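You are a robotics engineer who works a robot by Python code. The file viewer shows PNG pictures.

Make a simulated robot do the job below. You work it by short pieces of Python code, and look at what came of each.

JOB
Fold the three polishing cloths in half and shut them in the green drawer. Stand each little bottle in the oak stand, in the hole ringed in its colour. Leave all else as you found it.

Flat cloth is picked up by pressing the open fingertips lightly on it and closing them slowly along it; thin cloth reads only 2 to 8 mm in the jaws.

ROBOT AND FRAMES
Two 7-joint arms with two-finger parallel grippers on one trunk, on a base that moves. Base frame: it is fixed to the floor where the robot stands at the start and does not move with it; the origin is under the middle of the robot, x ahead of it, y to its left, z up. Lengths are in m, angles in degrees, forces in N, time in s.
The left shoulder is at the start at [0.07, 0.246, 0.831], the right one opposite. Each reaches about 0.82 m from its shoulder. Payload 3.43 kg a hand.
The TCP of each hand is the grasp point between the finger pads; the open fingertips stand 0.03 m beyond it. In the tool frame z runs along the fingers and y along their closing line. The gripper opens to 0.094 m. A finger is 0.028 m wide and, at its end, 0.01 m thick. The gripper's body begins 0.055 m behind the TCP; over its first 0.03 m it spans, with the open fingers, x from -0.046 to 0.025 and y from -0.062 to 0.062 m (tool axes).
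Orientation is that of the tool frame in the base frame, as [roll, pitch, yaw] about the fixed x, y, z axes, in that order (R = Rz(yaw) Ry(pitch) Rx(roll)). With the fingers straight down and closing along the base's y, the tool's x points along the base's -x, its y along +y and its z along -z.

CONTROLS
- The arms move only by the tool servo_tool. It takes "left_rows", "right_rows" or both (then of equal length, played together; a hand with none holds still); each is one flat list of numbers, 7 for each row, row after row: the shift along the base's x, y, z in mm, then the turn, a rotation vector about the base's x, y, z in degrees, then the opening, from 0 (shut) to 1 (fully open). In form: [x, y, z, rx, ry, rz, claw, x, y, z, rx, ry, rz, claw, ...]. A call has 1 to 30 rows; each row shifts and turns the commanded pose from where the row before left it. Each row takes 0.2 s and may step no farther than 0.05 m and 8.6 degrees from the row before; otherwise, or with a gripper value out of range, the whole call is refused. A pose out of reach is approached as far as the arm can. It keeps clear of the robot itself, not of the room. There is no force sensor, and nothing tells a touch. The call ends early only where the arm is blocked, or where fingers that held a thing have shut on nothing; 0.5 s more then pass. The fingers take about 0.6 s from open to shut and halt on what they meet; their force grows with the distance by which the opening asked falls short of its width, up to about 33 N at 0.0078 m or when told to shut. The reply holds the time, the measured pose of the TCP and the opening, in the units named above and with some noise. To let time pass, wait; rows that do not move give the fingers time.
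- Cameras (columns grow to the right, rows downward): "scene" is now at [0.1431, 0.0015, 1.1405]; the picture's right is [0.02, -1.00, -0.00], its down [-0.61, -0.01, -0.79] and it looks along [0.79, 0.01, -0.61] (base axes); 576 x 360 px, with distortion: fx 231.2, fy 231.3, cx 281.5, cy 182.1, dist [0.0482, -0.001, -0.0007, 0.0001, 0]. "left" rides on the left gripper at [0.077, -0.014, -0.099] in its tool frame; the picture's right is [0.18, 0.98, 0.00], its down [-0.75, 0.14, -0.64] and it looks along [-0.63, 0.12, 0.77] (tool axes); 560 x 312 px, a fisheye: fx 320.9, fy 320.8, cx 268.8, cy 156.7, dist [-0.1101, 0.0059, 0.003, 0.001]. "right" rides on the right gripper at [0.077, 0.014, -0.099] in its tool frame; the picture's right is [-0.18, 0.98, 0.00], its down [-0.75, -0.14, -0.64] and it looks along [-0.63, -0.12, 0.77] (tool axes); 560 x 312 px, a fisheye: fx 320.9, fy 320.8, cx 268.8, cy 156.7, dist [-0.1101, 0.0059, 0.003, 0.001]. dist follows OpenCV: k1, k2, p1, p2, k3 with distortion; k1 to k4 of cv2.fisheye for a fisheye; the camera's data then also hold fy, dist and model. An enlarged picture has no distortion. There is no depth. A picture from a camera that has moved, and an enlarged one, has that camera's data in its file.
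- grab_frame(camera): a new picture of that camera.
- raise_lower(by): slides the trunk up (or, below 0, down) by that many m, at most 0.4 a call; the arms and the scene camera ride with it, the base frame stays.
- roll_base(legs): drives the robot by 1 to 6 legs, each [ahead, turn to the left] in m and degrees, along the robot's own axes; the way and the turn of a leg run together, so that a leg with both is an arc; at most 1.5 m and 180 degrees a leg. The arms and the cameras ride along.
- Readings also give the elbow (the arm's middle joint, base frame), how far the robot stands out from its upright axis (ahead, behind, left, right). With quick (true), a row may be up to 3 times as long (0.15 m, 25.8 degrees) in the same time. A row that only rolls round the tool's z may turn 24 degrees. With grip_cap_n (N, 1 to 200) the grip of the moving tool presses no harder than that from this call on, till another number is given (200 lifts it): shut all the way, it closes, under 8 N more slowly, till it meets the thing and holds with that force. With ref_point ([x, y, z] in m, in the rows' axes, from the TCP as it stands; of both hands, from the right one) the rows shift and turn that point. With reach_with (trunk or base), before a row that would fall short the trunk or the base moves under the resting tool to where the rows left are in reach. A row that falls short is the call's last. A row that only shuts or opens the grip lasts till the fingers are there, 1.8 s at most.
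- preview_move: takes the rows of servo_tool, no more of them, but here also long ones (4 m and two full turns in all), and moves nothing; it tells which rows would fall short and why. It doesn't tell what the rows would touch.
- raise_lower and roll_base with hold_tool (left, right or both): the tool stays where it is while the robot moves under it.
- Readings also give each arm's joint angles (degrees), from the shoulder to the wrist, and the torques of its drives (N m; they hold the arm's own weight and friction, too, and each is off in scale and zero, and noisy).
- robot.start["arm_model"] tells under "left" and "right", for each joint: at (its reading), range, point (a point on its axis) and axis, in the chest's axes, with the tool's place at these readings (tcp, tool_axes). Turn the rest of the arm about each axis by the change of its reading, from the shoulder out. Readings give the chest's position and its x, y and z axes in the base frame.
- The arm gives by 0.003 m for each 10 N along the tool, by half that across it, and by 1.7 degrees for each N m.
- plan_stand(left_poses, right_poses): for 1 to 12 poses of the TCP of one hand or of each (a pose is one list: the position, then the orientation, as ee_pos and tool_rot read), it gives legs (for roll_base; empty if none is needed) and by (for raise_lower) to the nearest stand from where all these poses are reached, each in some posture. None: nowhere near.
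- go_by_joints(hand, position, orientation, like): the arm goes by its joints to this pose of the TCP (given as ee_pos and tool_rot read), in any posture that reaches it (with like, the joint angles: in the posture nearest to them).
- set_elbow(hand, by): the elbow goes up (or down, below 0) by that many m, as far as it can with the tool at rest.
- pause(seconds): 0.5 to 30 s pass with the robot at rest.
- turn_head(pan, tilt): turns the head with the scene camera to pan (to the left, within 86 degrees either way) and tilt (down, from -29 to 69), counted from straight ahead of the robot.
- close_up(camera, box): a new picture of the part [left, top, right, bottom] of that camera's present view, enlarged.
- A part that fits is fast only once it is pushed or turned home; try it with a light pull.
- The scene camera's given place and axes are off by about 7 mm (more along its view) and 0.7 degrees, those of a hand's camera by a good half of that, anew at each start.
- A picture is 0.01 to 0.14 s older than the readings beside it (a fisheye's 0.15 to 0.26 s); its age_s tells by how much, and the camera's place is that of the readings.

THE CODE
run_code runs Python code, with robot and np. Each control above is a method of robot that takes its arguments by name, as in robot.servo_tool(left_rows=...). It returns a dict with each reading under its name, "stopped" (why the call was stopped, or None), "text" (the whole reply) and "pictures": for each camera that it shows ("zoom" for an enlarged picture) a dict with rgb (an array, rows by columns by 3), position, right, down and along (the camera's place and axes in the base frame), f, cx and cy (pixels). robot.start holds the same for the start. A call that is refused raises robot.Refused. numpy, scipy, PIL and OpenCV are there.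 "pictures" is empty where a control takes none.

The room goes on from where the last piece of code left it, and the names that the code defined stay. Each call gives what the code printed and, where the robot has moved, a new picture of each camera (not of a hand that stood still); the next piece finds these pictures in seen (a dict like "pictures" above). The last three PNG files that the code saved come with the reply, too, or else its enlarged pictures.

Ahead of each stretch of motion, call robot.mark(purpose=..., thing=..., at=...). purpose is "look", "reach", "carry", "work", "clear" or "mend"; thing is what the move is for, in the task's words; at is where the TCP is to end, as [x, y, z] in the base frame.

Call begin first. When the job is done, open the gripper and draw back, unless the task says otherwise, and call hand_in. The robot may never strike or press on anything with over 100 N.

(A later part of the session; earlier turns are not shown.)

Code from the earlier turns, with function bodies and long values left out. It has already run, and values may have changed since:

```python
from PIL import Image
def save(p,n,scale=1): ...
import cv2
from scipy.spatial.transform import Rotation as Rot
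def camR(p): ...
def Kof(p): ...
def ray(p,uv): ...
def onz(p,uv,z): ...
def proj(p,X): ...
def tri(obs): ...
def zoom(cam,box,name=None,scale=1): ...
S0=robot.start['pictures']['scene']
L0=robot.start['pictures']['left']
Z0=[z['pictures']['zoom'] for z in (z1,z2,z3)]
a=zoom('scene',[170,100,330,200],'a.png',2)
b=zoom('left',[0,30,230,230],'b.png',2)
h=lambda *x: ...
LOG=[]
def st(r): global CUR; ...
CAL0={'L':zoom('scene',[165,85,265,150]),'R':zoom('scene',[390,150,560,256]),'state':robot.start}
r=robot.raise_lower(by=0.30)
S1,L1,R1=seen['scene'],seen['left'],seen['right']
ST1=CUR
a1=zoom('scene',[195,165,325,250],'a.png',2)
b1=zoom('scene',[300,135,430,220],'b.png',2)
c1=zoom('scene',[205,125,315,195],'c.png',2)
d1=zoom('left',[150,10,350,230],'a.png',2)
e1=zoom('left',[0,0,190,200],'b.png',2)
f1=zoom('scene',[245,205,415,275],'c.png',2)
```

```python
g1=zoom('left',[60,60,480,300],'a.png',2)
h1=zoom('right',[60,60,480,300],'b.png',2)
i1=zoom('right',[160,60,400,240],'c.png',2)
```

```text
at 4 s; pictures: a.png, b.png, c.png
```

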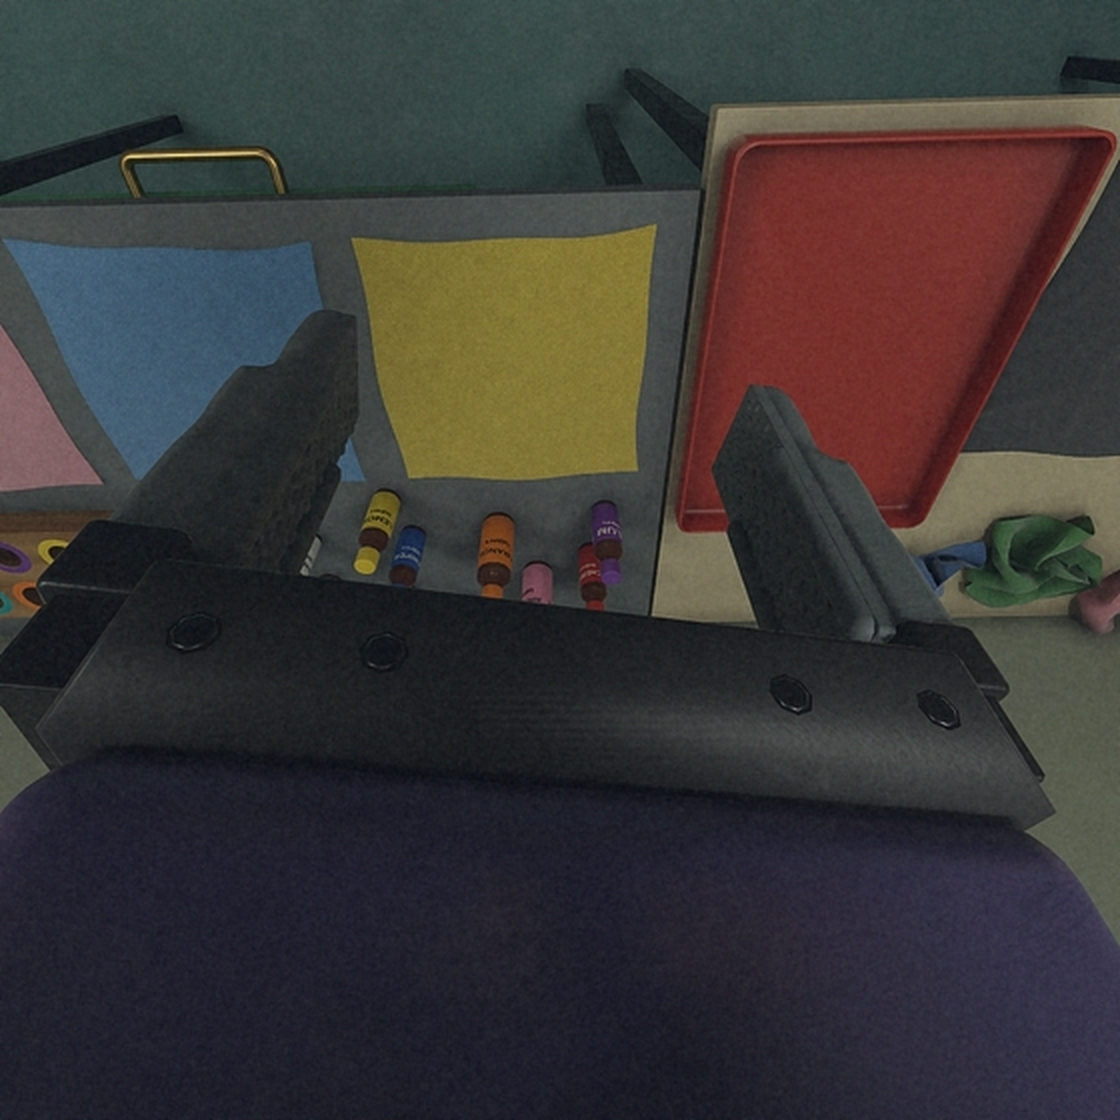

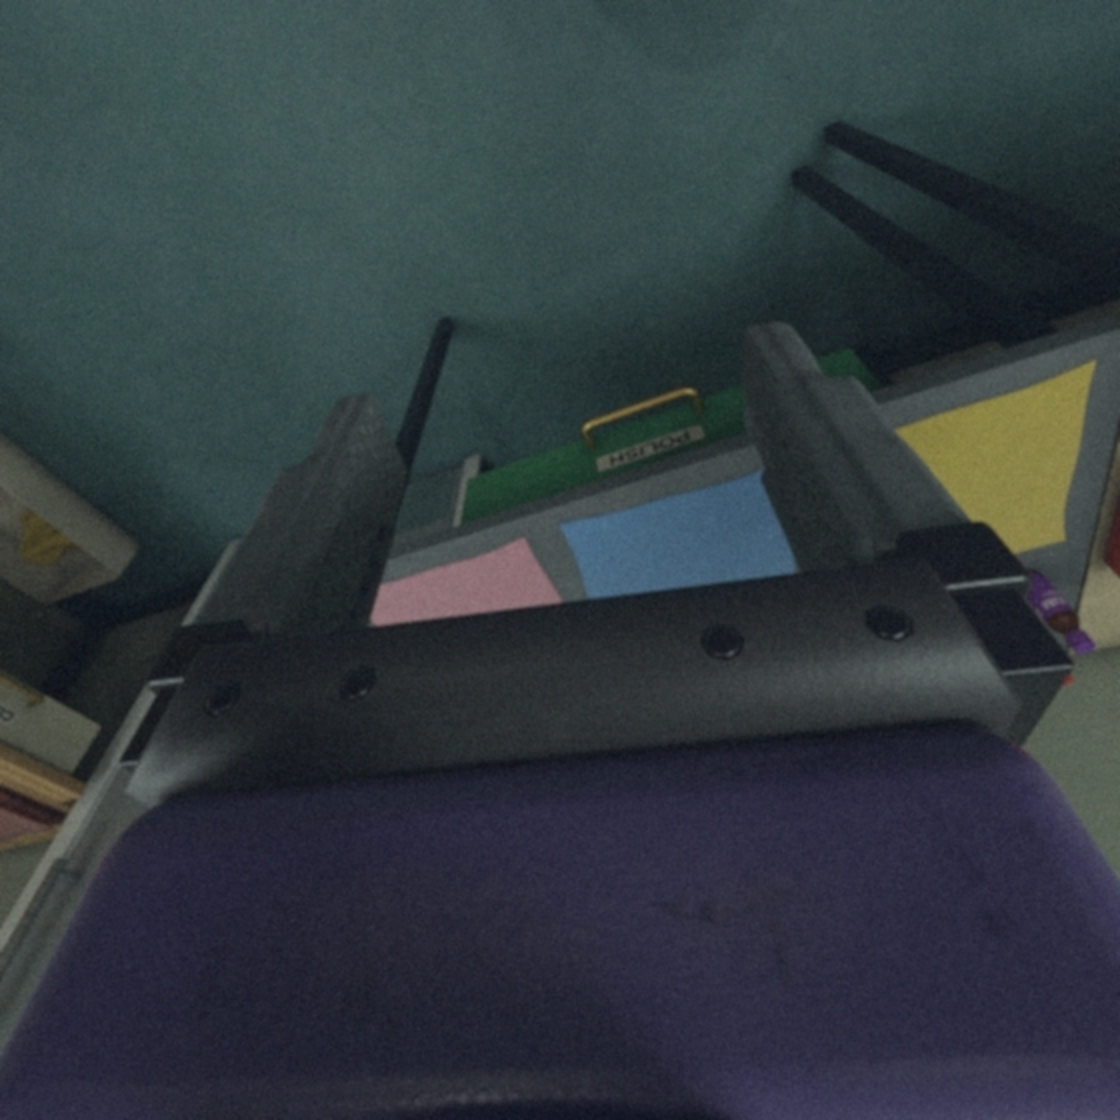

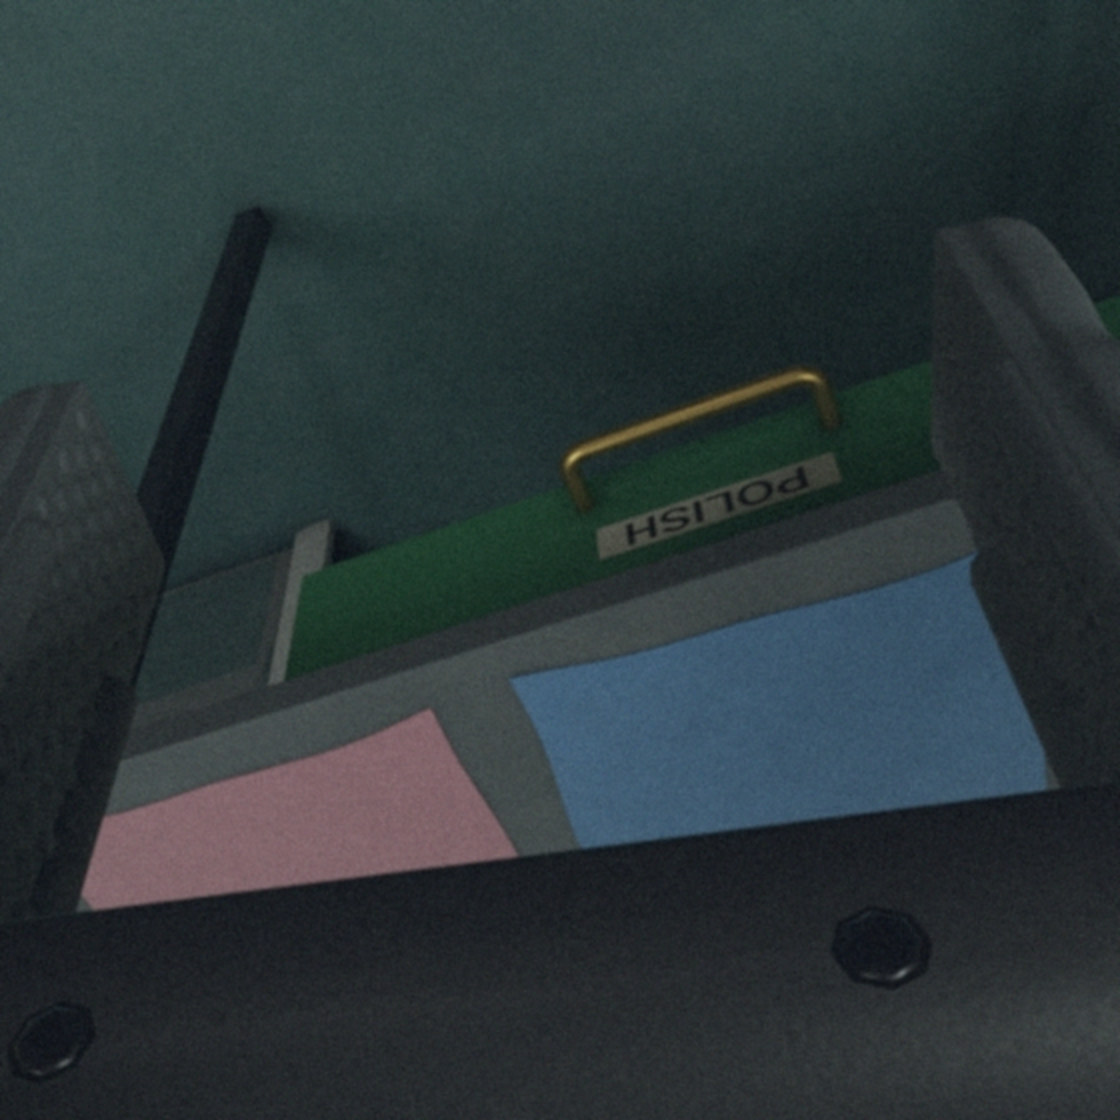

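```python
from scipy.optimize import least_squares
OBS=[]  # cam,pic,Rmount,state,uv,name
def toolT(stt,hnd): return np.array(stt[hnd+'_ee_pos'],float),Rot.from_euler('xyz',stt[hnd+'_tool_rot'],degrees=True).as_matrix()
def ortho(R):
    u,_,v=np.linalg.svd(R); return u@v
def add(cam,pic,parent,stt,pts,sc=2,sig=0.7):
    pic['cam']=cam; pic['Rm']=ortho(camR(parent))
    for n,uv in pts.items():
        OBS.append(dict(cam=cam,pic=pic,st=stt,uv=(np.array(uv,float)+0.5)/sc-0.5,name=n,sig=sig))
ST0=robot.start
add('scene',CAL0['L'],S0,ST0,{'left:s4':(141,76),'left:s3':(196,77),'left:s2':(332,77),'left:s1':(388,78),'left:t++':(188,322),'left:t-+':(208,285),'left:t+-':(446,324)},1,1.2)
add('scene',CAL0['R'],S0,ST0,{'right:s4':(274,122),'right:s3':(333,122),'right:s2':(472,122),'right:s1':(527,122),'right:t--':(319,241),'right:t+-':(365,292)},1,1.5)
add('left',g1,L1,ST1,{'left:s1':(193,632),'left:s2':(383,651),'left:s3':(791,694),'left:s4':(939,709),'left:t+-':(355,316),'left:t--':(358,416),'left:t++':(751,386),'left:t-+':(712,468)},2,1.2)
add('right',h1,R1,ST1,{'right:s1':(222,700),'right:s2':(358,683),'right:s3':(722,642),'right:s4':(889,624),'right:t+-':(372,396),'right:t--':(407,470),'right:t++':(747,330),'right:t-+':(744,420),'c_yNL':(1096,361),'c_yFL':(1064,541),'dBL':(851,349)},2,1.2)
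add('scene',a,S0,ST0,{'c_yNL':(150,427),'c_yNR':(862,350),'c_yFR':(738,96),'c_bFL':(833,88),'c_bNL':(951,338),'dBL':(645,693),'hL':(1081,588)})
add('scene',Z0[1],S0,ST0,{'c_bFR':(219,236),'c_pFL':(259,229),'c_pFR':(528,211),'H_green':(115,140),'H_pink':(186,135.5),'H_black':(256,131.5),'H_orange':(324,128),'H_teal':(391,124.5),'H_red':(145,163),'H_blue':(220,158.5),'H_yellow':(294,154),'H_purple':(365,150),'H_white':(435,146)},1,0.8)
add('scene',Z0[2],S0,ST0,{'c_bNR':(401,159),'c_pNL':(427,154),'hR':(360,230)},1,0.8)
add('left',b,L0,ST0,{'c_bNL':(587,661),'dBL':(1040,445),'hL':(603,478),'c_bFR':(328,1052),'c_pFL':(266,1060),'hR':(275,485),'lBL':(551,505),'lBR':(206,511)})
add('scene',a1,S1,ST1,{'c_yNL':(176,625),'c_yNR':(809,518),'c_yFR':(695,146),'c_yFL':(186,211),'c_bFL':(786,132),'c_bNL':(890,501),'lBL':(1031,640),'hL':(1016,679)})
add('scene',b1,S1,ST1,{'c_bFR':(377,339),'c_bNR':(586,679),'c_pFL':(438,323),'c_pFR':(858,275),'c_pNL':(679,659),'H_green':(223,146),'H_pink':(335,134),'H_black':(444,122),'H_orange':(552,111),'H_teal':(657,101),'H_red':(267,209),'H_blue':(383,196),'H_yellow':(498,184),'H_purple':(610,172),'H_white':(720,160)})
add('scene',f1,S1,ST1,{'dBL':(131,482),'dBR':(977,337),'hL':(461,399),'hR':(697,357),'lBL':(472,367),'lBR':(698,329),'lTR':(705,298)})
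add('left',d1,L1,ST1,{'c_yNL':(913,138),'c_yNR':(180,170),'c_yFR':(318,747),'c_yFL':(868,729),'c_bFL':(216,753),'c_bNL':(83,179),'B_yellow':(214,956),'B_purple':(804,984)})
add('left',e1,L1,ST1,{'c_bNR':(583,529),'c_bNL':(994,534),'c_pNL':(515,538),'c_pNR':(116,548),'c_pFR':(419,862),'c_pFL':(719,857),'H_white':(507,956),'H_purple':(586,954),'H_teal':(559,1009)})
add('right',i1,R1,ST1,{'c_bNR':(512,679),'c_pNL':(431,709),'dBR':(304,576),'lBL':(834,453),'lBR':(597,529),'lTR':(600,559),'hL':(831,425),'hR':(584,506)},2,1.0)
add('scene',c1,S1,ST1,{'B_purple':(152,362),'B_red':(189,275),'B_pink':(340,188),'B_orange':(456,273),'B_black':(555,105),'B_green':(733,119),'B_blue':(702,265),'B_yellow':(776,329),'B_teal':(934,117),'B_white':(990,233)},2,0.8)
add('scene',Z0[0],S0,ST0,{'B_orange':(210,112),'B_black':(261,75),'B_green':(347,78),'B_blue':(332,124),'B_yellow':(368,140),'B_teal':(445,77),'B_white':(474,116)},1,1.0)
CALIB={k:np.zeros(6) for k in('scene','left','right')}
def corr(p,cal=None):
    cal=(cal or CALIB)[p['cam']]; Rm=p['Rm']; q=dict(p)
    R=Rm@Rot.from_rotvec(cal[3:]).as_matrix()@Rm.T@ortho(camR(p))
    q['position']=np.array(p['position'])+Rm@cal[:3]; q['right'],q['down'],q['along']=R.T
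    return q
PTS={}
def toolpt(n,tp):
    if n[0]=='s': return np.array([tp[0],[-tp[2],-tp[1],tp[1],tp[2]][int(n[1])-1],tp[3]])
    return np.array([tp[4] if n[1]=='+' else -tp[7],tp[5]*(1 if n[2]=='+' else -1),tp[6]])
TP=np.array([0.014,0.023,0.042,-0.064,0.012,0.047,0.03,0.012]); ZS={'c':0.84,'H':0.88}
def BA(verbose=True):
    global TP
    names=sorted({o['name'] for o in OBS if ':' not in o['name']})
    for n in names:
        if n not in PTS:
            oo=[(corr(o['pic']),o['uv']) for o in OBS if o['name']==n]
            PTS[n]=tri(oo)[0] if len(oo)>1 else onz(oo[0][0],oo[0][1],{'c':0.84,'H':0.88}.get(n[0],0.95))
    x0=np.r_[CALIB['scene'],CALIB['left'],CALIB['right'],TP,ZS['c'],ZS['H'],np.concatenate([PTS[n] for n in names])]
    idx={n:28+3*i for i,n in enumerate(names)}
    groups={}
    for o in OBS: groups.setdefault(id(o['pic']),[]).append(o)
    order=[o for g in groups.values() for o in g]
    def f(x):
        cal={'scene':x[:6],'left':x[6:12],'right':x[12:18]}; tp=x[18:26]; res=[]
        for g in groups.values():
            q=corr(g[0]['pic'],cal); X=[]
            for o in g:
                n=o['name']
                if ':' in n:
                    hnd,k=n.split(':'); P,R=toolT(o['st'],hnd); X.append(P+R@toolpt(k,tp))
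                else: X.append(x[idx[n]:idx[n]+3])
            res.append(((proj(q,X).reshape(-1,2)-np.array([o['uv'] for o in g]))/np.array([o['sig'] for o in g])[:,None]).ravel())
        pri=[x[:3]/[0.004,0.004,0.007],x[3:6]/0.009,x[6:9]/0.003,x[9:12]/0.005,x[12:15]/0.003,x[15:18]/0.005,[(tp[5]-0.047)/0.0007,(tp[6]-0.03)/0.001,(tp[4]-tp[7])/0.0007]]
        for n in names:
            z=x[idx[n]+2]
            if n[:2]=='c_': pri.append([(z-x[26])/0.0004])
            elif n[:2]=='H_': pri.append([(z-x[27])/0.0002])
            elif n[:2]=='B_': pri.append([(z-0.95)/0.05])
            else: pri.append([(z-0.8)/1])
        return np.concatenate(res+pri)
    r=least_squares(f,x0,loss='soft_l1',f_scale=2,x_scale=0.001); x=r.x
    cov=np.linalg.pinv(r.jac.T@r.jac); sd=np.sqrt(np.diag(cov))
    CALIB.update(scene=x[:6],left=x[6:12],right=x[12:18]); TP=x[18:26]; ZS.update(c=x[26],H=x[27])
    for n in names: PTS[n]=x[idx[n]:idx[n]+3]
    e=r.fun[:2*len(order)].reshape(-1,2)
    print('rms',np.sqrt((e**2).mean()),'bad',[(o['cam'],o['name'],np.round(v,1)) for o,v in zip(order,e) if np.abs(v).max()>2.2])
    for i,k in enumerate(CALIB): print(k,CALIB[k][:3]*1000,np.degrees(CALIB[k][3:]),'sd',sd[6*i:6*i+3]*1000,np.degrees(sd[6*i+3:6*i+6]))
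    print('TP',TP,'Z',ZS,sd[26:28])
    if verbose:
        for n in names: print(n,PTS[n],np.round(sd[idx[n]:idx[n]+3]*1000,1))
BA()
```

```text
rms 0.594514076691459 bad [('scene', 'left:t-+', array([0.2, 2.8])), ('scene', 'c_pNL', array([0.2, 2.8])), ('scene', 'hR', array([-4.3, -2.3]))]
scene [ -2.7365  -5.1082 -11.785 ] [0.1106 0.6246 0.0843] sd [0.6486 0.885  0.7741] [0.053  0.0683 0.0436]
left [-0.8153 -1.4084  2.858 ] [0.4427 0.4297 0.0292] sd [0.1754 0.6886 0.8931] [0.0576 0.0548 0.0725]
right [-1.7849 -1.0388 -5.4192] [ 0.3382 -0.0344  0.1192] sd [0.201  0.6992 0.9198] [0.0692 0.0569 0.1148]
TP [ 0.0241  0.0216  0.0393 -0.063   0.0134  0.0476  0.0303  0.0134] Z {'c': np.float64(0.8501371068564753), 'H': np.float64(0.8854245610510953)} [0.0011 0.0012]
B_black [1.1191 0.1167 0.9706] [3.8 1.  1.8]
B_blue [1.0037 0.0462 0.9549] [3.2 0.8 1.7]
B_green [1.1054 0.0362 0.9711] [3.7 0.9 1.8]
B_orange [0.9669 0.1427 0.9714] [2.9 0.9 1.6]
B_pink [1.0774 0.2095 0.95  ] [93.7 20.5 50. ]
B_purple [0.9223 0.2575 0.9563] [3.9 1.4 3.2]
B_red [1.0004 0.2603 0.95  ] [86.  25.5 50. ]
B_teal [ 1.1066 -0.0535  0.9723] [3.7 0.9 1.8]
B_white [ 1.0308 -0.0752  0.956 ] [3.4 0.9 1.8]
B_yellow [0.9518 0.0153 0.955 ] [1.8 0.7 1.5]
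H_black [ 1.1452 -0.3208  0.8854] [2.  1.1 1.2]
H_blue [ 1.0619 -0.2683  0.8854] [1.8 0.9 1.2]
H_green [ 1.1151 -0.1872  0.8854] [1.9 0.9 1.2]
H_orange [ 1.1592 -0.3876  0.8854] [2.1 1.2 1.2]
H_pink [ 1.1302 -0.2539  0.8854] [2.  1.  1.2]
H_purple [ 1.0897 -0.4016  0.8854] [1.7 1.1 1.2]
H_red [ 1.0475 -0.202   0.8854] [1.7 0.9 1.2]
H_teal [ 1.1723 -0.4541  0.8854] [2.  1.2 1.2]
H_white [ 1.1041 -0.4683  0.8854] [1.8 1.2 1.2]
H_yellow [ 1.0759 -0.3354  0.8854] [1.9 1.  1.2]
c_bFL [ 0.9327 -0.0082  0.85  ] [1.2 0.7 1.1]
c_bFR [ 0.9748 -0.2539  0.8502] [1.6 0.9 1.1]
c_bNL [ 0.6834 -0.0496  0.85  ] [0.8 0.4 1.1]
c_bNR [ 0.7278 -0.295   0.8504] [1.1 0.7 1.1]
c_pFL [ 0.9902 -0.2898  0.8502] [1.5 0.9 1.1]
c_pFR [ 1.0404 -0.5331  0.8501] [1.9 1.3 1.1]
c_pNL [ 0.7411 -0.3388  0.8502] [1.1 0.7 1.1]
c_pNR [ 0.7933 -0.5825  0.8501] [1.7 1.5 1.1]
c_yFL [0.8649 0.2814 0.8502] [1.1 0.8 1.1]
c_yFR [0.9206 0.0377 0.8501] [1.2 0.6 1.1]
c_yNL [0.6175 0.2262 0.85  ] [0.7 0.4 1.1]
c_yNR [ 0.6741 -0.0166  0.8501] [0.8 0.4 1.1]
dBL [0.6485 0.0678 0.7058] [1.2 0.5 1.8]
dBR [ 0.7517 -0.4255  0.7082] [5.8 3.6 7.1]
hL [ 0.6876 -0.1117  0.73  ] [1.  0.6 1.4]
hR [ 0.7173 -0.2502  0.7288] [1.1 1.1 1.5]
lBL [ 0.6875 -0.116   0.7569] [1.  0.6 1.4]
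lBR [ 0.71   -0.2425  0.7635] [1.1 1.  1.4]
lTR [ 0.7158 -0.2437  0.7812] [3.8 1.4 4.5]
at 4 s; pictures: none, as the robot has not moved
```

```python
hh=lambda *x:(np.array(x,float)+0.5)/2-0.5
ZT=0.849
A=onz(corr(d1),hh(1017,57),ZT); B=onz(corr(e1),hh(20,503),ZT); print('corners',A,B,np.linalg.norm(A-B),np.degrees(np.arctan2(B[0]-A[0],A[1]-B[1])))
print(onz(corr(a1),hh(86,695),ZT),onz(corr(c1),hh(48,333),ZT),onz(corr(b1),hh(664,51),ZT))
TH=np.arctan2(B[0]-A[0],A[1]-B[1]); O=(A+B)/2; O[2]=0
RB=Rot.from_euler('z',TH).as_matrix()
W=lambda u,v,z: O+RB@np.array([u,v,z],float)
Bf=lambda X: (np.array(X,float)-O)@RB
for n in PTS: print(n,Bf(PTS[n]))
print('back',Bf(onz(corr(c1),hh(48,333),ZT)),Bf(onz(corr(b1),hh(664,51),ZT)))
print('robot',Bf([0,0,0]))
# handle bar corners
print('bar L',Bf(tri([(corr(f1),hh(492,447)),(corr(e1),hh(932,415)),(corr(b),hh(535,392)),(corr(i1),hh(808,376))])[0]))
print('bar R',Bf(tri([(corr(f1),hh(712,410)),(corr(e1),hh(752,420)),(corr(b),hh(215,403)),(corr(i1),hh(573,458))])[0]))
for n,uv in dict(purple=(191,575),red=(226,482),pink=(370,424),orange=(480,517),black=(568,335),blue=(705,470),yellow=(775,539),teal=(922,345),white=(978,435)).items():
    print(n,Bf(onz(corr(c1),hh(*uv),ZT)))
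```

```text
corners [0.5873 0.2526 0.849 ] [ 0.774  -0.6199  0.849 ] 0.8923175873311922 12.077599936653321
[0.5856 0.2517 0.849 ] [1.1178 0.3681 0.849 ] [ 1.3074 -0.5084  0.849 ]
B_black [0.4916 0.202  0.9706]
B_blue [0.3639 0.1572 0.9549]
B_green [0.4613 0.1261 0.9711]
B_orange [0.3481 0.2592 0.9714]
B_pink [0.4703 0.3015 0.95  ]
B_purple [0.3286 0.3809 0.9563]
B_red [0.4055 0.3672 0.95  ]
B_teal [0.4437 0.0381 0.9723]
B_white [0.365  0.0328 0.956 ]
B_yellow [0.3067 0.1378 0.955 ]
H_black [ 0.4255 -0.2313  0.8854]
H_blue [ 0.3551 -0.1626  0.8854]
H_green [ 0.424  -0.0943  0.8854]
H_orange [ 0.4252 -0.2995  0.8854]
H_pink [ 0.4249 -0.1628  0.8854]
H_purple [ 0.3543 -0.2987  0.8854]
H_red [ 0.3548 -0.0946  0.8854]
H_teal [ 0.4242 -0.3673  0.8854]
H_white [ 0.3545 -0.3669  0.8854]
H_yellow [ 0.3547 -0.231   0.8854]
c_bFL [0.2832 0.1189 0.85  ]
c_bFR [ 0.2729 -0.1302  0.8502]
c_bNL [0.0307 0.1305 0.85  ]
c_bNR [ 0.0227 -0.1187  0.8504]
c_pFL [ 0.2805 -0.1685  0.8502]
c_pFR [ 0.2786 -0.417   0.8501]
c_pNL [ 0.0266 -0.1644  0.8502]
c_pNR [ 0.0267 -0.4136  0.8501]
c_yFL [0.2774 0.4162 0.8502]
c_yFR [0.2809 0.1662 0.8501]
c_yNL [0.0239 0.414  0.85  ]
c_yNR [0.0285 0.1647 0.8501]
dBL [0.0211 0.2526 0.7058]
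dBR [ 0.0188 -0.2513  0.7082]
hL [0.0218 0.0689 0.73  ]
hR [ 0.0219 -0.0727  0.7288]
lBL [0.0209 0.0647 0.7569]
lBR [ 0.0164 -0.0637  0.7635]
lTR [ 0.0218 -0.0661  0.7812]
back [0.5429 0.4481 0.849 ] [ 0.5449 -0.4487  0.849 ]
robot [-0.6272  0.322   0.    ]
bar L [-0.0153  0.0641  0.7346]
bar R [-0.014  -0.0645  0.7321]
purple [0.333  0.3815 0.849 ]
red [0.399  0.3661 0.849 ]
pink [0.4331 0.301  0.849 ]
orange [0.3509 0.259  0.849 ]
black [0.4925 0.2025 0.849 ]
blue [0.367  0.1574 0.849 ]
yellow [0.3102 0.137  0.849 ]
teal [0.4505 0.037  0.849 ]
white [0.3704 0.0309 0.849 ]
at 4 s; pictures: none, as the robot has not moved
```

```python
AM=robot.start['arm_model']
def fk(hnd,q,full=False):
    m=AM[hnd]; R=np.eye(3); t=np.zeros(3); pts=[];axs=[]
    for i in range(7):
        ax=np.array(m['axis'][i]);ax=ax/np.linalg.norm(ax); p=np.array(m['point'][i])
        pts.append(R@p+t); axs.append(R@ax)
        Ri=Rot.from_rotvec(ax*np.radians(q[i]-m['at'][i])).as_matrix()
        t=R@(p-Ri@p)+t; R=R@Ri
    P=R@np.array(m['tcp'])+t; Rt=R@ortho(np.array(m['tool_axes']).T)
    return (P,Rt,np.array(pts),np.array(axs)) if full else (P,Rt)
for hnd in AM:
    P,Rt,pts,axs=fk(hnd,CUR[hnd+'_joint angles'],True); print(P,np.linalg.norm(pts[3]-pts[1]),np.linalg.norm(pts[5]-pts[3]),np.linalg.norm(P-pts[5]))
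    q=list(CUR[hnd+'_joint angles'])
    for e in (2,10,20,30,40,60,90,120,144):
        q[3]=e; pts=fk(hnd,q,True)[2]; print(e,round(np.linalg.norm(pts[5]-pts[1]),3),end='; ')
    print()
w1=zoom('right',[0,0,560,150],'a.png',2)
w2=zoom('left',[100,0,460,60],'b.png',2)
print(robot.plan_stand(left_poses=[list(W(0.155,0.38,0.88))+[180,0,-78]],right_poses=[list(W(0.155,0.2,0.88))+[180,0,102]]))
```

```text
[0.5736 0.1306 0.1231] 0.29103691695947104 0.3357803549921768 0.19000005262399572
2 0.625; 10 0.627; 20 0.625; 30 0.618; 40 0.607; 60 0.57; 90 0.484; 120 0.365; 144 0.253; 
[ 0.3569 -0.2289  0.1039] 0.2911017670455433 0.33578988834735224 0.19000034210440436
2 0.625; 10 0.627; 20 0.625; 30 0.618; 40 0.607; 60 0.571; 90 0.484; 120 0.365; 144 0.253; 
{'stopped': None, 'text': 'legs: [[0.0, 14.0], [0.3092, 0.0], [0.0, -14.0]]\nby: 0.0', 'legs': [[0.0, 14.0], [0.3092, 0.0], [0.0, -14.0]], 'by': 0.0, 'pictures': {}}
at 4 s; pictures: scene, a.png, b.png
```

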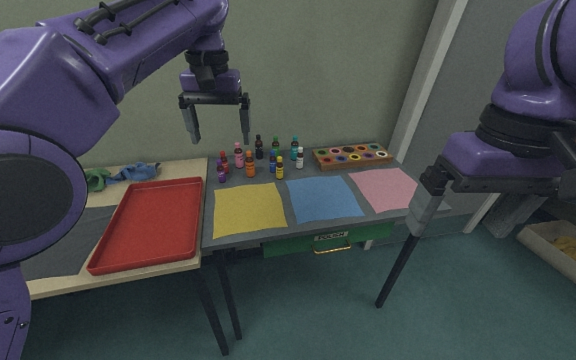

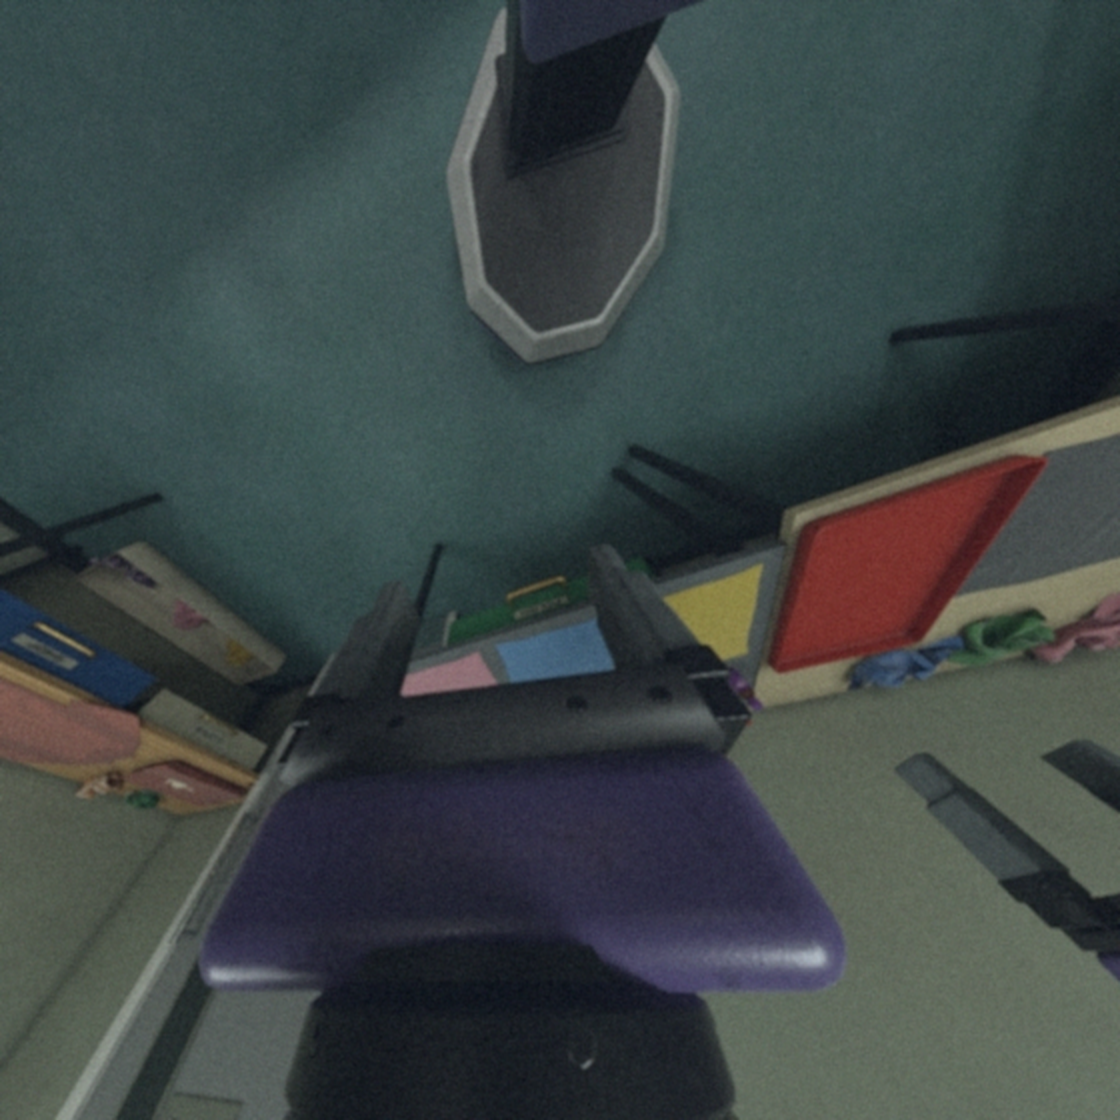

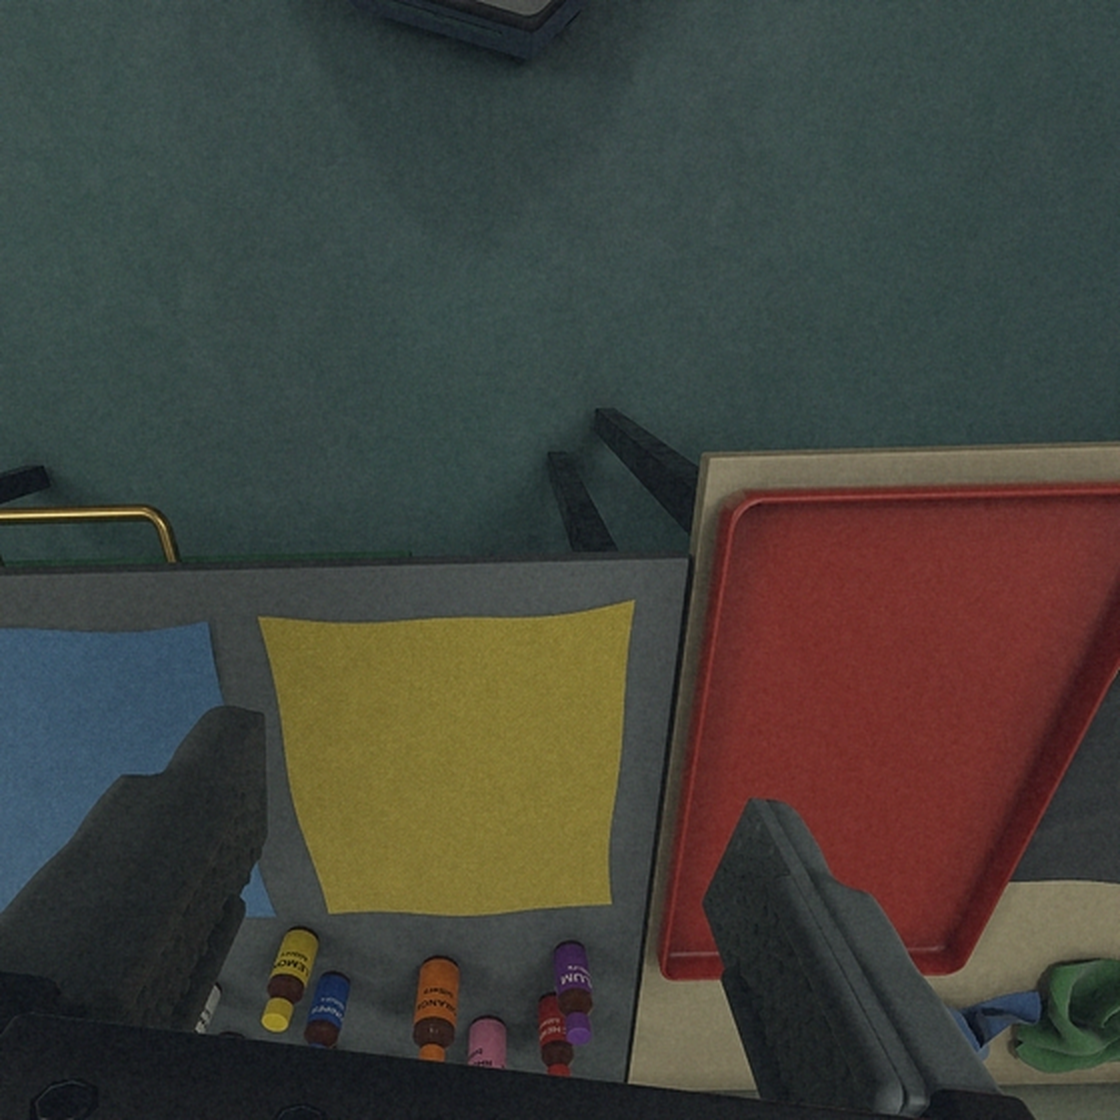

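```python
w1['cam']='right'; w1['Rm']=ortho(camR(R1)); q=corr(w1)
for z in (0.15,0.2,0.25,0.3,0.35):
    print(z,onz(q,[hh(510,178),hh(627,138),hh(540,333),hh(600,318)],z)[:,:2].ravel())
for z in (0.6,0.7,0.8,0.85,0.9,0.95,1.0):
    print(z,onz(q,[hh(527,60),hh(700,2),hh(662,18)],z)[:,:2].ravel())
```

```text
0.15 [-0.079  -0.108  -0.0812  0.1538  0.1891 -0.0611  0.1904  0.1073]
0.2 [-0.0641 -0.1125 -0.0662  0.1383  0.1927 -0.0676  0.1939  0.0937]
0.25 [-0.0492 -0.117  -0.0512  0.1227  0.1963 -0.0741  0.1975  0.0801]
0.3 [-0.0342 -0.1215 -0.0362  0.1072  0.2    -0.0806  0.2011  0.0665]
0.35 [-0.0193 -0.1261 -0.0211  0.0916  0.2036 -0.0871  0.2047  0.0529]
0.6 [-0.0245 -0.1151 -0.0208  0.0897 -0.0196  0.0471]
0.7 [ 0.0161 -0.1287  0.0194  0.0483  0.0204  0.0115]
0.8 [ 0.0568 -0.1424  0.0595  0.0069  0.0604 -0.0241]
0.85 [ 0.0771 -0.1492  0.0796 -0.0138  0.0804 -0.0419]
0.9 [ 0.0974 -0.156   0.0997 -0.0345  0.1004 -0.0598]
0.95 [ 0.1178 -0.1628  0.1198 -0.0552  0.1204 -0.0776]
1.0 [ 0.1381 -0.1696  0.1398 -0.0759  0.1404 -0.0954]
at 4 s; pictures: none, as the robot has not moved
```

```python
U=RB[:,0];V=RB[:,1];Zv=np.array([0,0,1.])
CMD={}
def sync(hands=('left','right')):
    for hnd in hands:
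        P,R=toolT(CUR,hnd); CMD[hnd]=[P,R,CMD[hnd][2] if hnd in CMD else 1.0]
sync()
def frame(z,x):
    z=np.array(z,float);z/=np.linalg.norm(z);x=np.array(x,float);x=x-z*(x@z);x/=np.linalg.norm(x)
    return np.c_[x,np.cross(z,x),z]
def plan(wps,start=None,acc=0.45):
    """wps: list of dict(left=(P,R,open),right=...,v=m/row,w=deg/row,r=blend m). None entries keep the last value."""
    start=start or CMD
    hands=[k for k in('left','right') if any(k in w for w in wps)]
    cur={k:list(start[k]) for k in hands}; R0={k:start[k][1] for k in hands}
    def vec(): return np.concatenate([np.r_[cur[k][0],Rot.from_matrix(cur[k][1]@R0[k].T).as_rotvec(),cur[k][2]] for k in hands])
    X=[vec()]
    for w in wps:
        for k in hands:
            if k in w:
                for i in range(3):
                    if w[k][i] is not None: cur[k][i]=w[k][i]
        X.append(vec())
    X=np.array(X); n=len(wps)
    def dist(d): 
        d=d.reshape(-1,7); return max(np.linalg.norm(d[:,:3],axis=1).max(),np.linalg.norm(d[:,3:6],axis=1).max()*0.33,np.abs(d[:,6]).max()*0.02,1e-6)
    Ls=[dist(X[i+1]-X[i]) for i in range(n)]
    pts=[X[0]];seg=[]
    prev=X[0]
    for i in range(n):
        r=wps[i].get('r',0) if i<n-1 else 0
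        fa=min(r/Ls[i],0.5); e=X[i+1]+(X[i]-X[i+1])*fa
        for t in np.linspace(0,1,41)[1:]: pts.append(prev+(e-prev)*t);seg.append(i)
        prev=e
        if r>0:
            fb=min(r/Ls[i+1],0.5); s2=X[i+1]+(X[i+2]-X[i+1])*fb
            for t in np.linspace(0,1,31)[1:]: pts.append((1-t)**2*e+2*t*(1-t)*X[i+1]+t*t*s2);seg.append(i if t<0.5 else i+1)
            prev=s2
    pts=np.array(pts); D=np.diff(pts,axis=0).reshape(len(seg),-1,7)
    dp=np.linalg.norm(D[:,:,:3],axis=2).max(1); da=np.degrees(np.linalg.norm(D[:,:,3:6],axis=2).max(1)); do=np.abs(D[:,:,6]).max(1)
    v=np.array([wps[i].get('v',0.045) for i in seg]); w_=np.array([wps[i].get('w',7.8) for i in seg]); g=np.array([wps[i].get('g',0.3) for i in seg])
    ds=np.maximum.reduce([dp/0.045,da/7.8,do/0.3])+1e-9; dt=np.maximum.reduce([dp/v,da/w_,do/g])+1e-9
    sp=ds/dt; lim=np.r_[0.0,np.minimum(sp[:-1],sp[1:]),0.0]
    for i in range(1,len(lim)): lim[i]=min(lim[i],np.sqrt(lim[i-1]**2+2*acc*ds[i-1]))
    for i in range(len(lim)-2,-1,-1): lim[i]=min(lim[i],np.sqrt(lim[i+1]**2+2*acc*ds[i]))
    T=np.r_[0,np.cumsum(np.maximum(ds/np.maximum((lim[:-1]+lim[1:])/2,1e-3),dt))]
    N=max(1,int(np.ceil(T[-1]-1e-6))); ts=np.linspace(0,T[-1],N+1)
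    S=np.array([np.interp(ts,T,pts[:,j]) for j in range(pts.shape[1])]).T
    rows={}
    for j,k in enumerate(hands):
        s=S[:,7*j:7*j+7]; Rs=Rot.from_rotvec(s[:,3:6])
        rows[k]=np.c_[np.diff(s[:,:3],axis=0)*1000,np.degrees((Rs[1:]*Rs[:-1].inv()).as_rotvec()),np.clip(s[1:,6],0,1)]
    return rows,cur
def prev(wps,start=None):
    rows,_=plan(wps); N=len(next(iter(rows.values()))); k=int(np.ceil(N/30))
    if k>1:
        for hnd in rows:
            o=[]
            for i in range(0,N,k):
                b_=rows[hnd][i:i+k]; R=Rot.identity()
                for r_ in b_: R=Rot.from_rotvec(np.radians(r_[3:6]))*R
                o.append(np.r_[b_[:,:3].sum(0),np.degrees(R.as_rotvec()),b_[-1,6]])
            rows[hnd]=np.array(o)
    r=robot.preview_move(**{k_+'_rows':[float(x) for x in v.ravel()] for k_,v in rows.items()}); print(N,'rows;',r['text']); return r
def send(rows,**kw):
    N=len(next(iter(rows.values()))); k=int(np.ceil(N/30)); m=int(np.ceil(N/k))
    for i in range(0,N,m):
        r=robot.servo_tool(**{k_+'_rows':[float(x) for x in v[i:i+m].ravel()] for k_,v in rows.items()},**kw)
        if r['stopped']: break
    return r
def rep(r,hands=('left','right')):
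    global CUR
    CUR=r; LOG.append({k:v for k,v in r.items() if k!='pictures'})
    print('t',r['time_s'],'stopped',r['stopped'],'chest z',r['chest position'][2])
    for k in hands:
        P,R=toolT(r,k)
        print(' ',k,'uvz',Bf(P),'err mm',np.round((P-CMD[k][0])@RB*1000,1),'deg',round(np.degrees(Rot.from_matrix(R@CMD[k][1].T).magnitude()),1),'w',r[k+'_width'],'q',r[k+'_joint angles'],'tau',r[k+'_joint torques'],'elb',np.round(Bf(r[k+'_elbow']),2))
def go(wps,acc=0.45,**kw):
    rows,cur=plan(wps,acc=acc); r=send(rows,**kw)
    for k in cur: CMD[k]=cur[k]
    rep(r,list(cur))
    if r['stopped']:
        print(r['text']); sync(list(cur)); raise RuntimeError('stopped')
    return r
def grip(n=1,**kw):
    hs={k:kw.pop(k) for k in('left','right') if k in kw}
    r=send({k:np.c_[np.zeros((n,6)),np.linspace(CMD[k][2],o,n+1)[1:]] for k,o in hs.items()},**kw)
    for k,o in hs.items(): CMD[k][2]=o
    rep(r,list(hs)); return r
pit=np.radians(40); dH=U*np.cos(pit)-Zv*np.sin(pit); RH=frame(dH,-V)
BAR=W(-0.015,0,0.732); GH=BAR-0.016*dH
prev([dict(right=(GH-0.09*dH,RH,0.42),r=0.05),dict(right=(GH,None,None),v=0.02),dict(right=(GH-0.30*U,None,None))])
```

```text
29 rows; right hand would fall short: row 26, 27, 28 (row 26: joint 3, 5 at its end (1 is at the shoulder); short by 0.034 m and 1.0 degrees; another posture of the arm reaches the last pose; with reach_with the robot looks for a place from which the rows are in reach)
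at 4 s; pictures: scene
```

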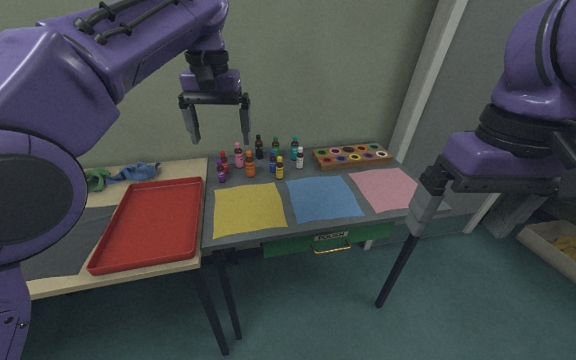

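```python
def chestT(stt=None):
    stt=stt or CUR; return np.array(stt['chest position'],float),ortho(np.array(stt['chest axes'],float).T)
def standT(u,v,hd,z): return W(u,v,z),Rot.from_euler('z',TH+np.radians(hd)).as_matrix()
def rodr(ax,a):
    K=np.array([[0,-ax[2],ax[1]],[ax[2],0,-ax[0]],[-ax[1],ax[0],0]]); return np.eye(3)+np.sin(a)*K+(1-np.cos(a))*K@K
AMc={k:dict(ax=np.array(m['axis'])/np.linalg.norm(m['axis'],axis=1)[:,None],p=np.array(m['point']),at=np.array(m['at']),tcp=np.array(m['tcp']),R=ortho(np.array(m['tool_axes']).T),lo=np.array(m['range'])[:,0],hi=np.array(m['range'])[:,1]) for k,m in AM.items()}
def fk(hnd,q,full=False):
    m=AMc[hnd]; R=np.eye(3); t=np.zeros(3); pts=np.zeros((7,3));axs=np.zeros((7,3)); dq=np.radians(np.array(q)-m['at'])
    for i in range(7):
        p=m['p'][i]; pts[i]=R@p+t; axs[i]=R@m['ax'][i]; Ri=rodr(m['ax'][i],dq[i]); t=R@(p-Ri@p)+t; R=R@Ri
    return (R@m['tcp']+t,R@m['R'],pts,axs) if full else (R@m['tcp']+t,R@m['R'])
def ik(hnd,P,R,q0,T=None,it=30,bias=0.0):
    c,Rc=T or chestT(); P=(P-c)@Rc; R=Rc.T@R; q=np.array(q0,float); m=AMc[hnd]
    for i in range(it):
        p,r,pts,axs=fk(hnd,q,True); e=np.r_[P-p,0.3*Rot.from_matrix(R@r.T).as_rotvec()]
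        if np.linalg.norm(e)<2e-4 and (bias==0 or i>2): break
        J=np.r_[np.cross(axs,p-pts).T,0.3*axs.T]; Ji=J.T@np.linalg.inv(J@J.T+1e-4*np.eye(6)); d=Ji@e
        if bias and i<3:
            x=(2*q-m['hi']-m['lo'])/(m['hi']-m['lo']); d+=(np.eye(7)-Ji@J)@(-bias*x**3)
        d=np.degrees(d); d*=min(1,15/np.abs(d).max()); q=np.clip(q+d,m['lo'],m['hi'])
    return q,np.linalg.norm(e),c+Rc@pts[3]
def simrows(hnd,rows,q0=None,start=None,T=None,bias=0.0,every=4):
    P,R,_=(start or CMD)[hnd]; q=np.array(CUR[hnd+'_joint angles'] if q0 is None else q0); P=P.copy()
    for i,r in enumerate(rows):
        P=P+r[:3]/1000; R=Rot.from_rotvec(np.radians(r[3:6])).as_matrix()@R
        q,e,el=ik(hnd,P,R,q,T,bias=bias)
        if every and(i%every==0 or i==len(rows)-1): print(i,np.round(Bf(P),2),np.round(q),round(e,3),np.round(Bf(el),2))
    return q
rows,_=plan([dict(right=(GH-0.09*dH,RH,0.42),r=0.05),dict(right=(GH,None,None),v=0.02),dict(right=(GH-0.30*U,None,None))])
simrows('right',rows['right'],every=2)
for pd in (50,60):
    p_=np.radians(pd); d_=U*np.cos(p_)-Zv*np.sin(p_)
    print(pd); prev([dict(right=(GH-0.09*dH,RH,0.42),r=0.05),dict(right=(GH,None,None),v=0.02),dict(right=(GH-0.30*U,frame(d_,-V),None))])
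print('camera other side');prev([dict(right=(GH-0.09*dH,frame(dH,V),0.42),r=0.05),dict(right=(GH,None,None),v=0.02),dict(right=(GH-0.30*U,None,None))])
```

```text
0 [-0.32  0.02  1.23] [ 153.   56.   70.  110.    6. -139.  107.] 0.0 [-0.56 -0.17  1.29]
2 [-0.3   0.02  1.18] [ 141.   58.   76.  116.  -11. -133.   95.] 0.0 [-0.54 -0.18  1.27]
4 [-0.27  0.02  1.12] [ 127.   60.   82.  123.  -33. -124.   80.] 0.0 [-0.53 -0.19  1.23]
6 [-0.23  0.01  1.06] [ 114.   62.   85.  127.  -56. -115.   64.] 0.0 [-0.51 -0.2   1.2 ]
8 [-0.2   0.01  1.  ] [ 102.   62.   84.  129.  -80. -103.   48.] 0.0 [-0.51 -0.2   1.16]
10 [-0.17  0.01  0.94] [  92.   62.   82.  127. -103.  -88.   31.] 0.0 [-0.5  -0.2   1.13]
12 [-0.14  0.    0.88] [  84.   60.   78.  121. -125.  -71.   17.] 0.0 [-0.5  -0.2   1.11]
14 [-0.11  0.    0.82] [  77.   56.   74.  110. -144.  -53.    7.] 0.0 [-0.48 -0.19  1.08]
16 [-0.08  0.    0.79] [  74.   51.   73.  100. -153.  -44.    4.] 0.0 [-0.46 -0.18  1.07]
18 [-0.05 -0.    0.76] [  72.   45.   73.   89. -155.  -38.    3.] 0.0 [-0.44 -0.16  1.05]
20 [-0.04  0.    0.74] [  70.   41.   73.   83. -157.  -35.    3.] 0.0 [-0.43 -0.14  1.04]
22 [-0.12 -0.    0.74] [  64.   53.   76.  101. -164.  -44.    9.] 0.004 [-0.49 -0.18  1.04]
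24 [-0.2  -0.    0.74] [  37.   65.  100.  117. -164.  -49.    4.] 0.046 [-0.57 -0.2   1.02]
26 [-0.29 -0.    0.74] [ -23.   65.  147.  131. -164.  -48.  -10.] 0.128 [-0.69 -0.18  1.  ]
28 [-0.33 -0.    0.74] [ -31.   74.  147.  137. -164.  -51.    5.] 0.185 [-0.69 -0.2   1.04]
50
29 rows; right hand would fall short: row 29 (row 29: joint 3, 5 at its end (1 is at the shoulder); short by 0.011 m and 0.0 degrees; another posture of the arm reaches the last pose; with reach_with the robot looks for a place from which the rows are in reach)
60
29 rows; every row is in reach
camera other side
26 rows; right hand would fall short: row 23, 24, 25 (row 23: joint 3, 5 at its end (1 is at the shoulder); short by 0.034 m and 0.0 degrees; another posture of the arm reaches the last pose; with reach_with the robot looks for a place from which the rows are in reach)
at 4 s; pictures: scene
```

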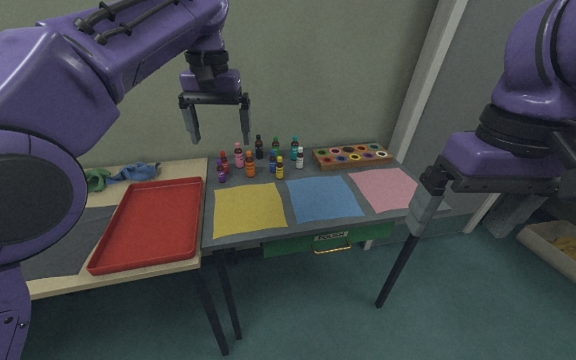

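```python
def hpose(pd,u=0.0,back=0.016):
    p_=np.radians(pd); d_=U*np.cos(p_)-Zv*np.sin(p_); return BAR+u*U-back*d_,frame(d_,-V)
robot.mark(purpose='reach',thing='green drawer handle',at=list(hpose(45)[0]))
r=go([dict(right=(*hpose(45,back=0.12),0.42),r=0.05),dict(right=(*hpose(45,back=0.06),0.42),v=0.03)])
def pic(cam,box=None,name=None,scale=2):
    par=robot.grab_frame(camera=cam)['pictures'][cam]
    p=par if box is None else robot.close_up(camera=cam,box=[int(round(x)) for x in box])['pictures']['zoom']
    p['cam']=cam;p['Rm']=ortho(camR(par));p['st']=CUR
    if name: save(p,name,scale)
    return p
def look(cam,X,half,name=None,scale=2,asp=None):
    par=robot.grab_frame(camera=cam)['pictures'][cam]; par['cam']=cam; par['Rm']=ortho(camR(par))
    uv=proj(corr(par),X); H_,W_=par['rgb'].shape[:2]; hy=half*(0.625 if cam=='scene' else 1)
    box=[max(0,uv[0]-half),max(0,uv[1]-hy),min(W_,uv[0]+half),min(H_,uv[1]+hy)]
    p=robot.close_up(camera=cam,box=[int(round(x)) for x in box])['pictures']['zoom']
    p['cam']=cam;p['Rm']=par['Rm'];p['st']=CUR
    if name: save(p,name,scale)
    return p
def draw(p,lines,name,scale=2,pts=()):
    im=cv2.resize(np.ascontiguousarray(p['rgb']).astype(np.uint8),None,fx=scale,fy=scale,interpolation=cv2.INTER_CUBIC); q=corr(p)
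    for l in lines:
        uv=(proj(q,l).reshape(-1,2)+0.5)*scale-0.5; cv2.polylines(im,[np.round(uv*16).astype(np.int32)],False,(255,0,0),1,cv2.LINE_AA,4)
    for X in pts:
        uv=(proj(q,X)+0.5)*scale-0.5; cv2.drawMarker(im,tuple(int(round(x)) for x in uv),(0,255,0),cv2.MARKER_CROSS,10,1)
    Image.fromarray(im).save(name)
p=look('right',BAR,150); draw(p,[[BAR-0.06*V,BAR+0.06*V]],'a.png')
```

```text
t 8.5 stopped None chest z 1.1312
  right uvz [-0.0576  0.0004  0.7748] err mm [-0.1  0.4  0.4] deg 0.1 w 0.0403 q [74.6, 45.8, 73.9, 91.7, -140.8, -41.6, -7.2] tau [16.5, 0.97, 8.77, 1.28, -0.46, 0.27, 0.05] elb [-0.44 -0.16  1.06]
at 8 s; pictures: scene, right, a.png
```

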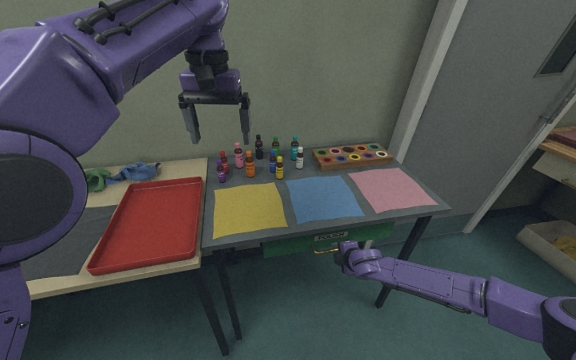

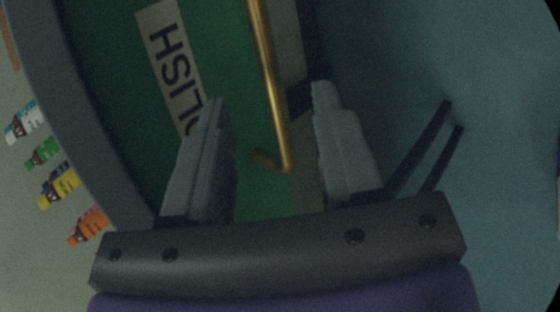

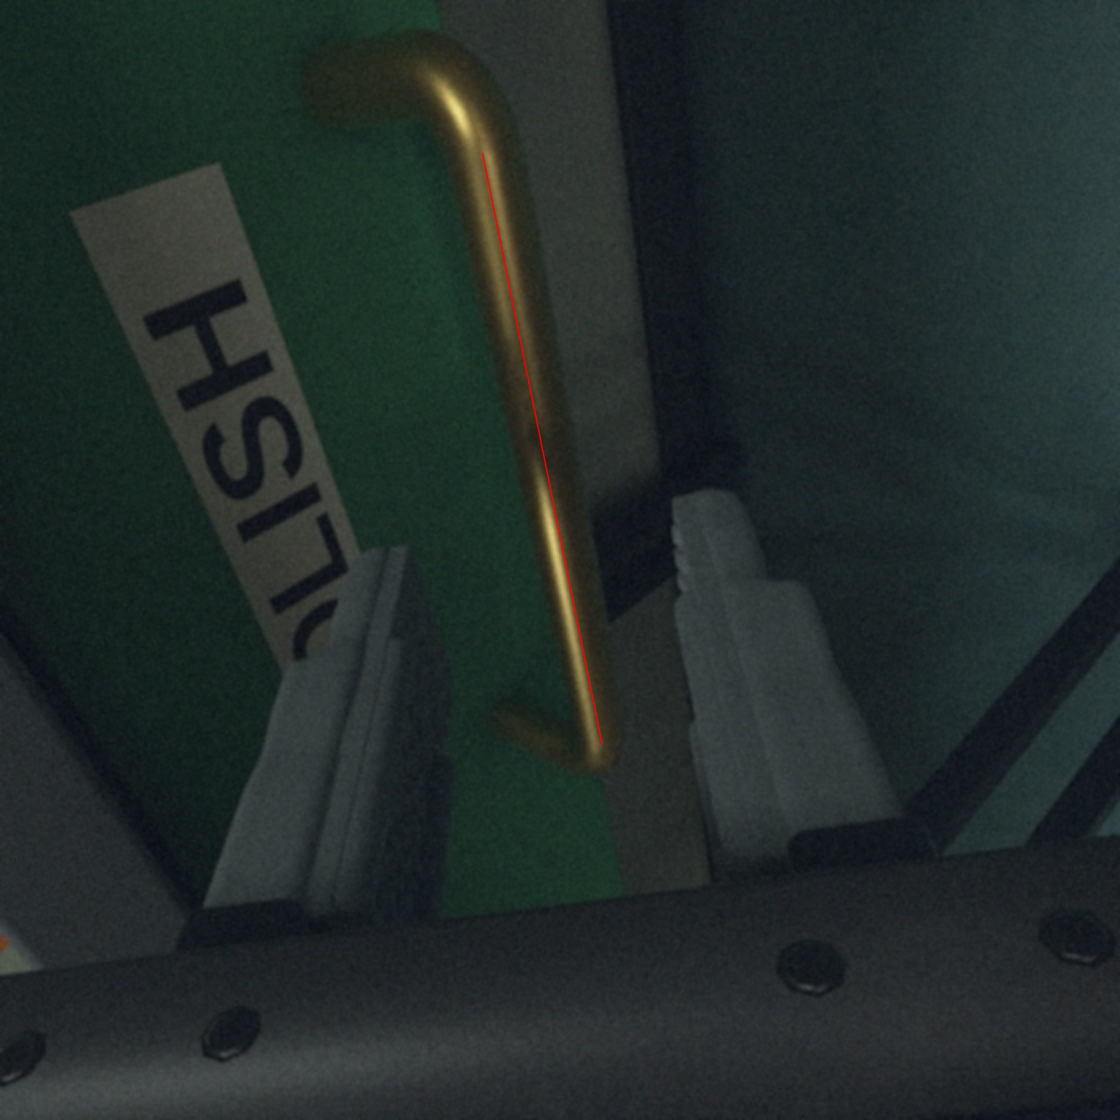

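```python
add('right',p,R1,CUR,{'lBR':(220,164),'lTR':(70,212)},2,1.5); p['Rm']=ortho(camR(seen['right']))
go([dict(right=(*hpose(45),0.32),v=0.025)])
grip(right=0.0)
robot.mark(purpose='work',thing='green drawer: pull it open',at=list(hpose(58,-0.2)[0]))
r=go([dict(right=(*hpose(46,-0.02),0),v=0.012,r=0.005),dict(right=(*hpose(58,-0.20),0),v=0.025)])
```

```text
t 9.8 stopped None chest z 1.1312
  right uvz [-0.0262 -0.0005  0.7439] err mm [ 0.2 -0.5  0.6] deg 0.2 w 0.0295 q [72.7, 38.1, 72.6, 78.9, -140.8, -35.0, -9.7] tau [18.7, 0.18, 8.64, 0.69, -0.33, 0.17, 0.0] elb [-0.42 -0.14  1.05]
t 10.4 stopped None chest z 1.1312
  right uvz [-0.0266 -0.0005  0.7438] err mm [-0.3 -0.5  0.5] deg 0.3 w 0.0115 q [72.7, 38.0, 72.4, 78.9, -140.7, -35.0, -9.9] tau [19.22, 1.09, 8.8, 0.74, -0.3, 0.32, 0.09] elb [-0.42 -0.13  1.05]
t 13.1 stopped None chest z 1.1317
  right uvz [-0.2168 -0.0004  0.7472] err mm [ 6.7 -0.4  1.6] deg 0.8 w 0.0119 q [72.4, 64.3, 68.5, 118.5, -138.8, -53.6, -3.9] tau [7.07, 3.15, 2.75, 5.22, 1.37, 0.06, 0.1] elb [-0.53 -0.21  1.08]
at 13 s; pictures: scene, right
```

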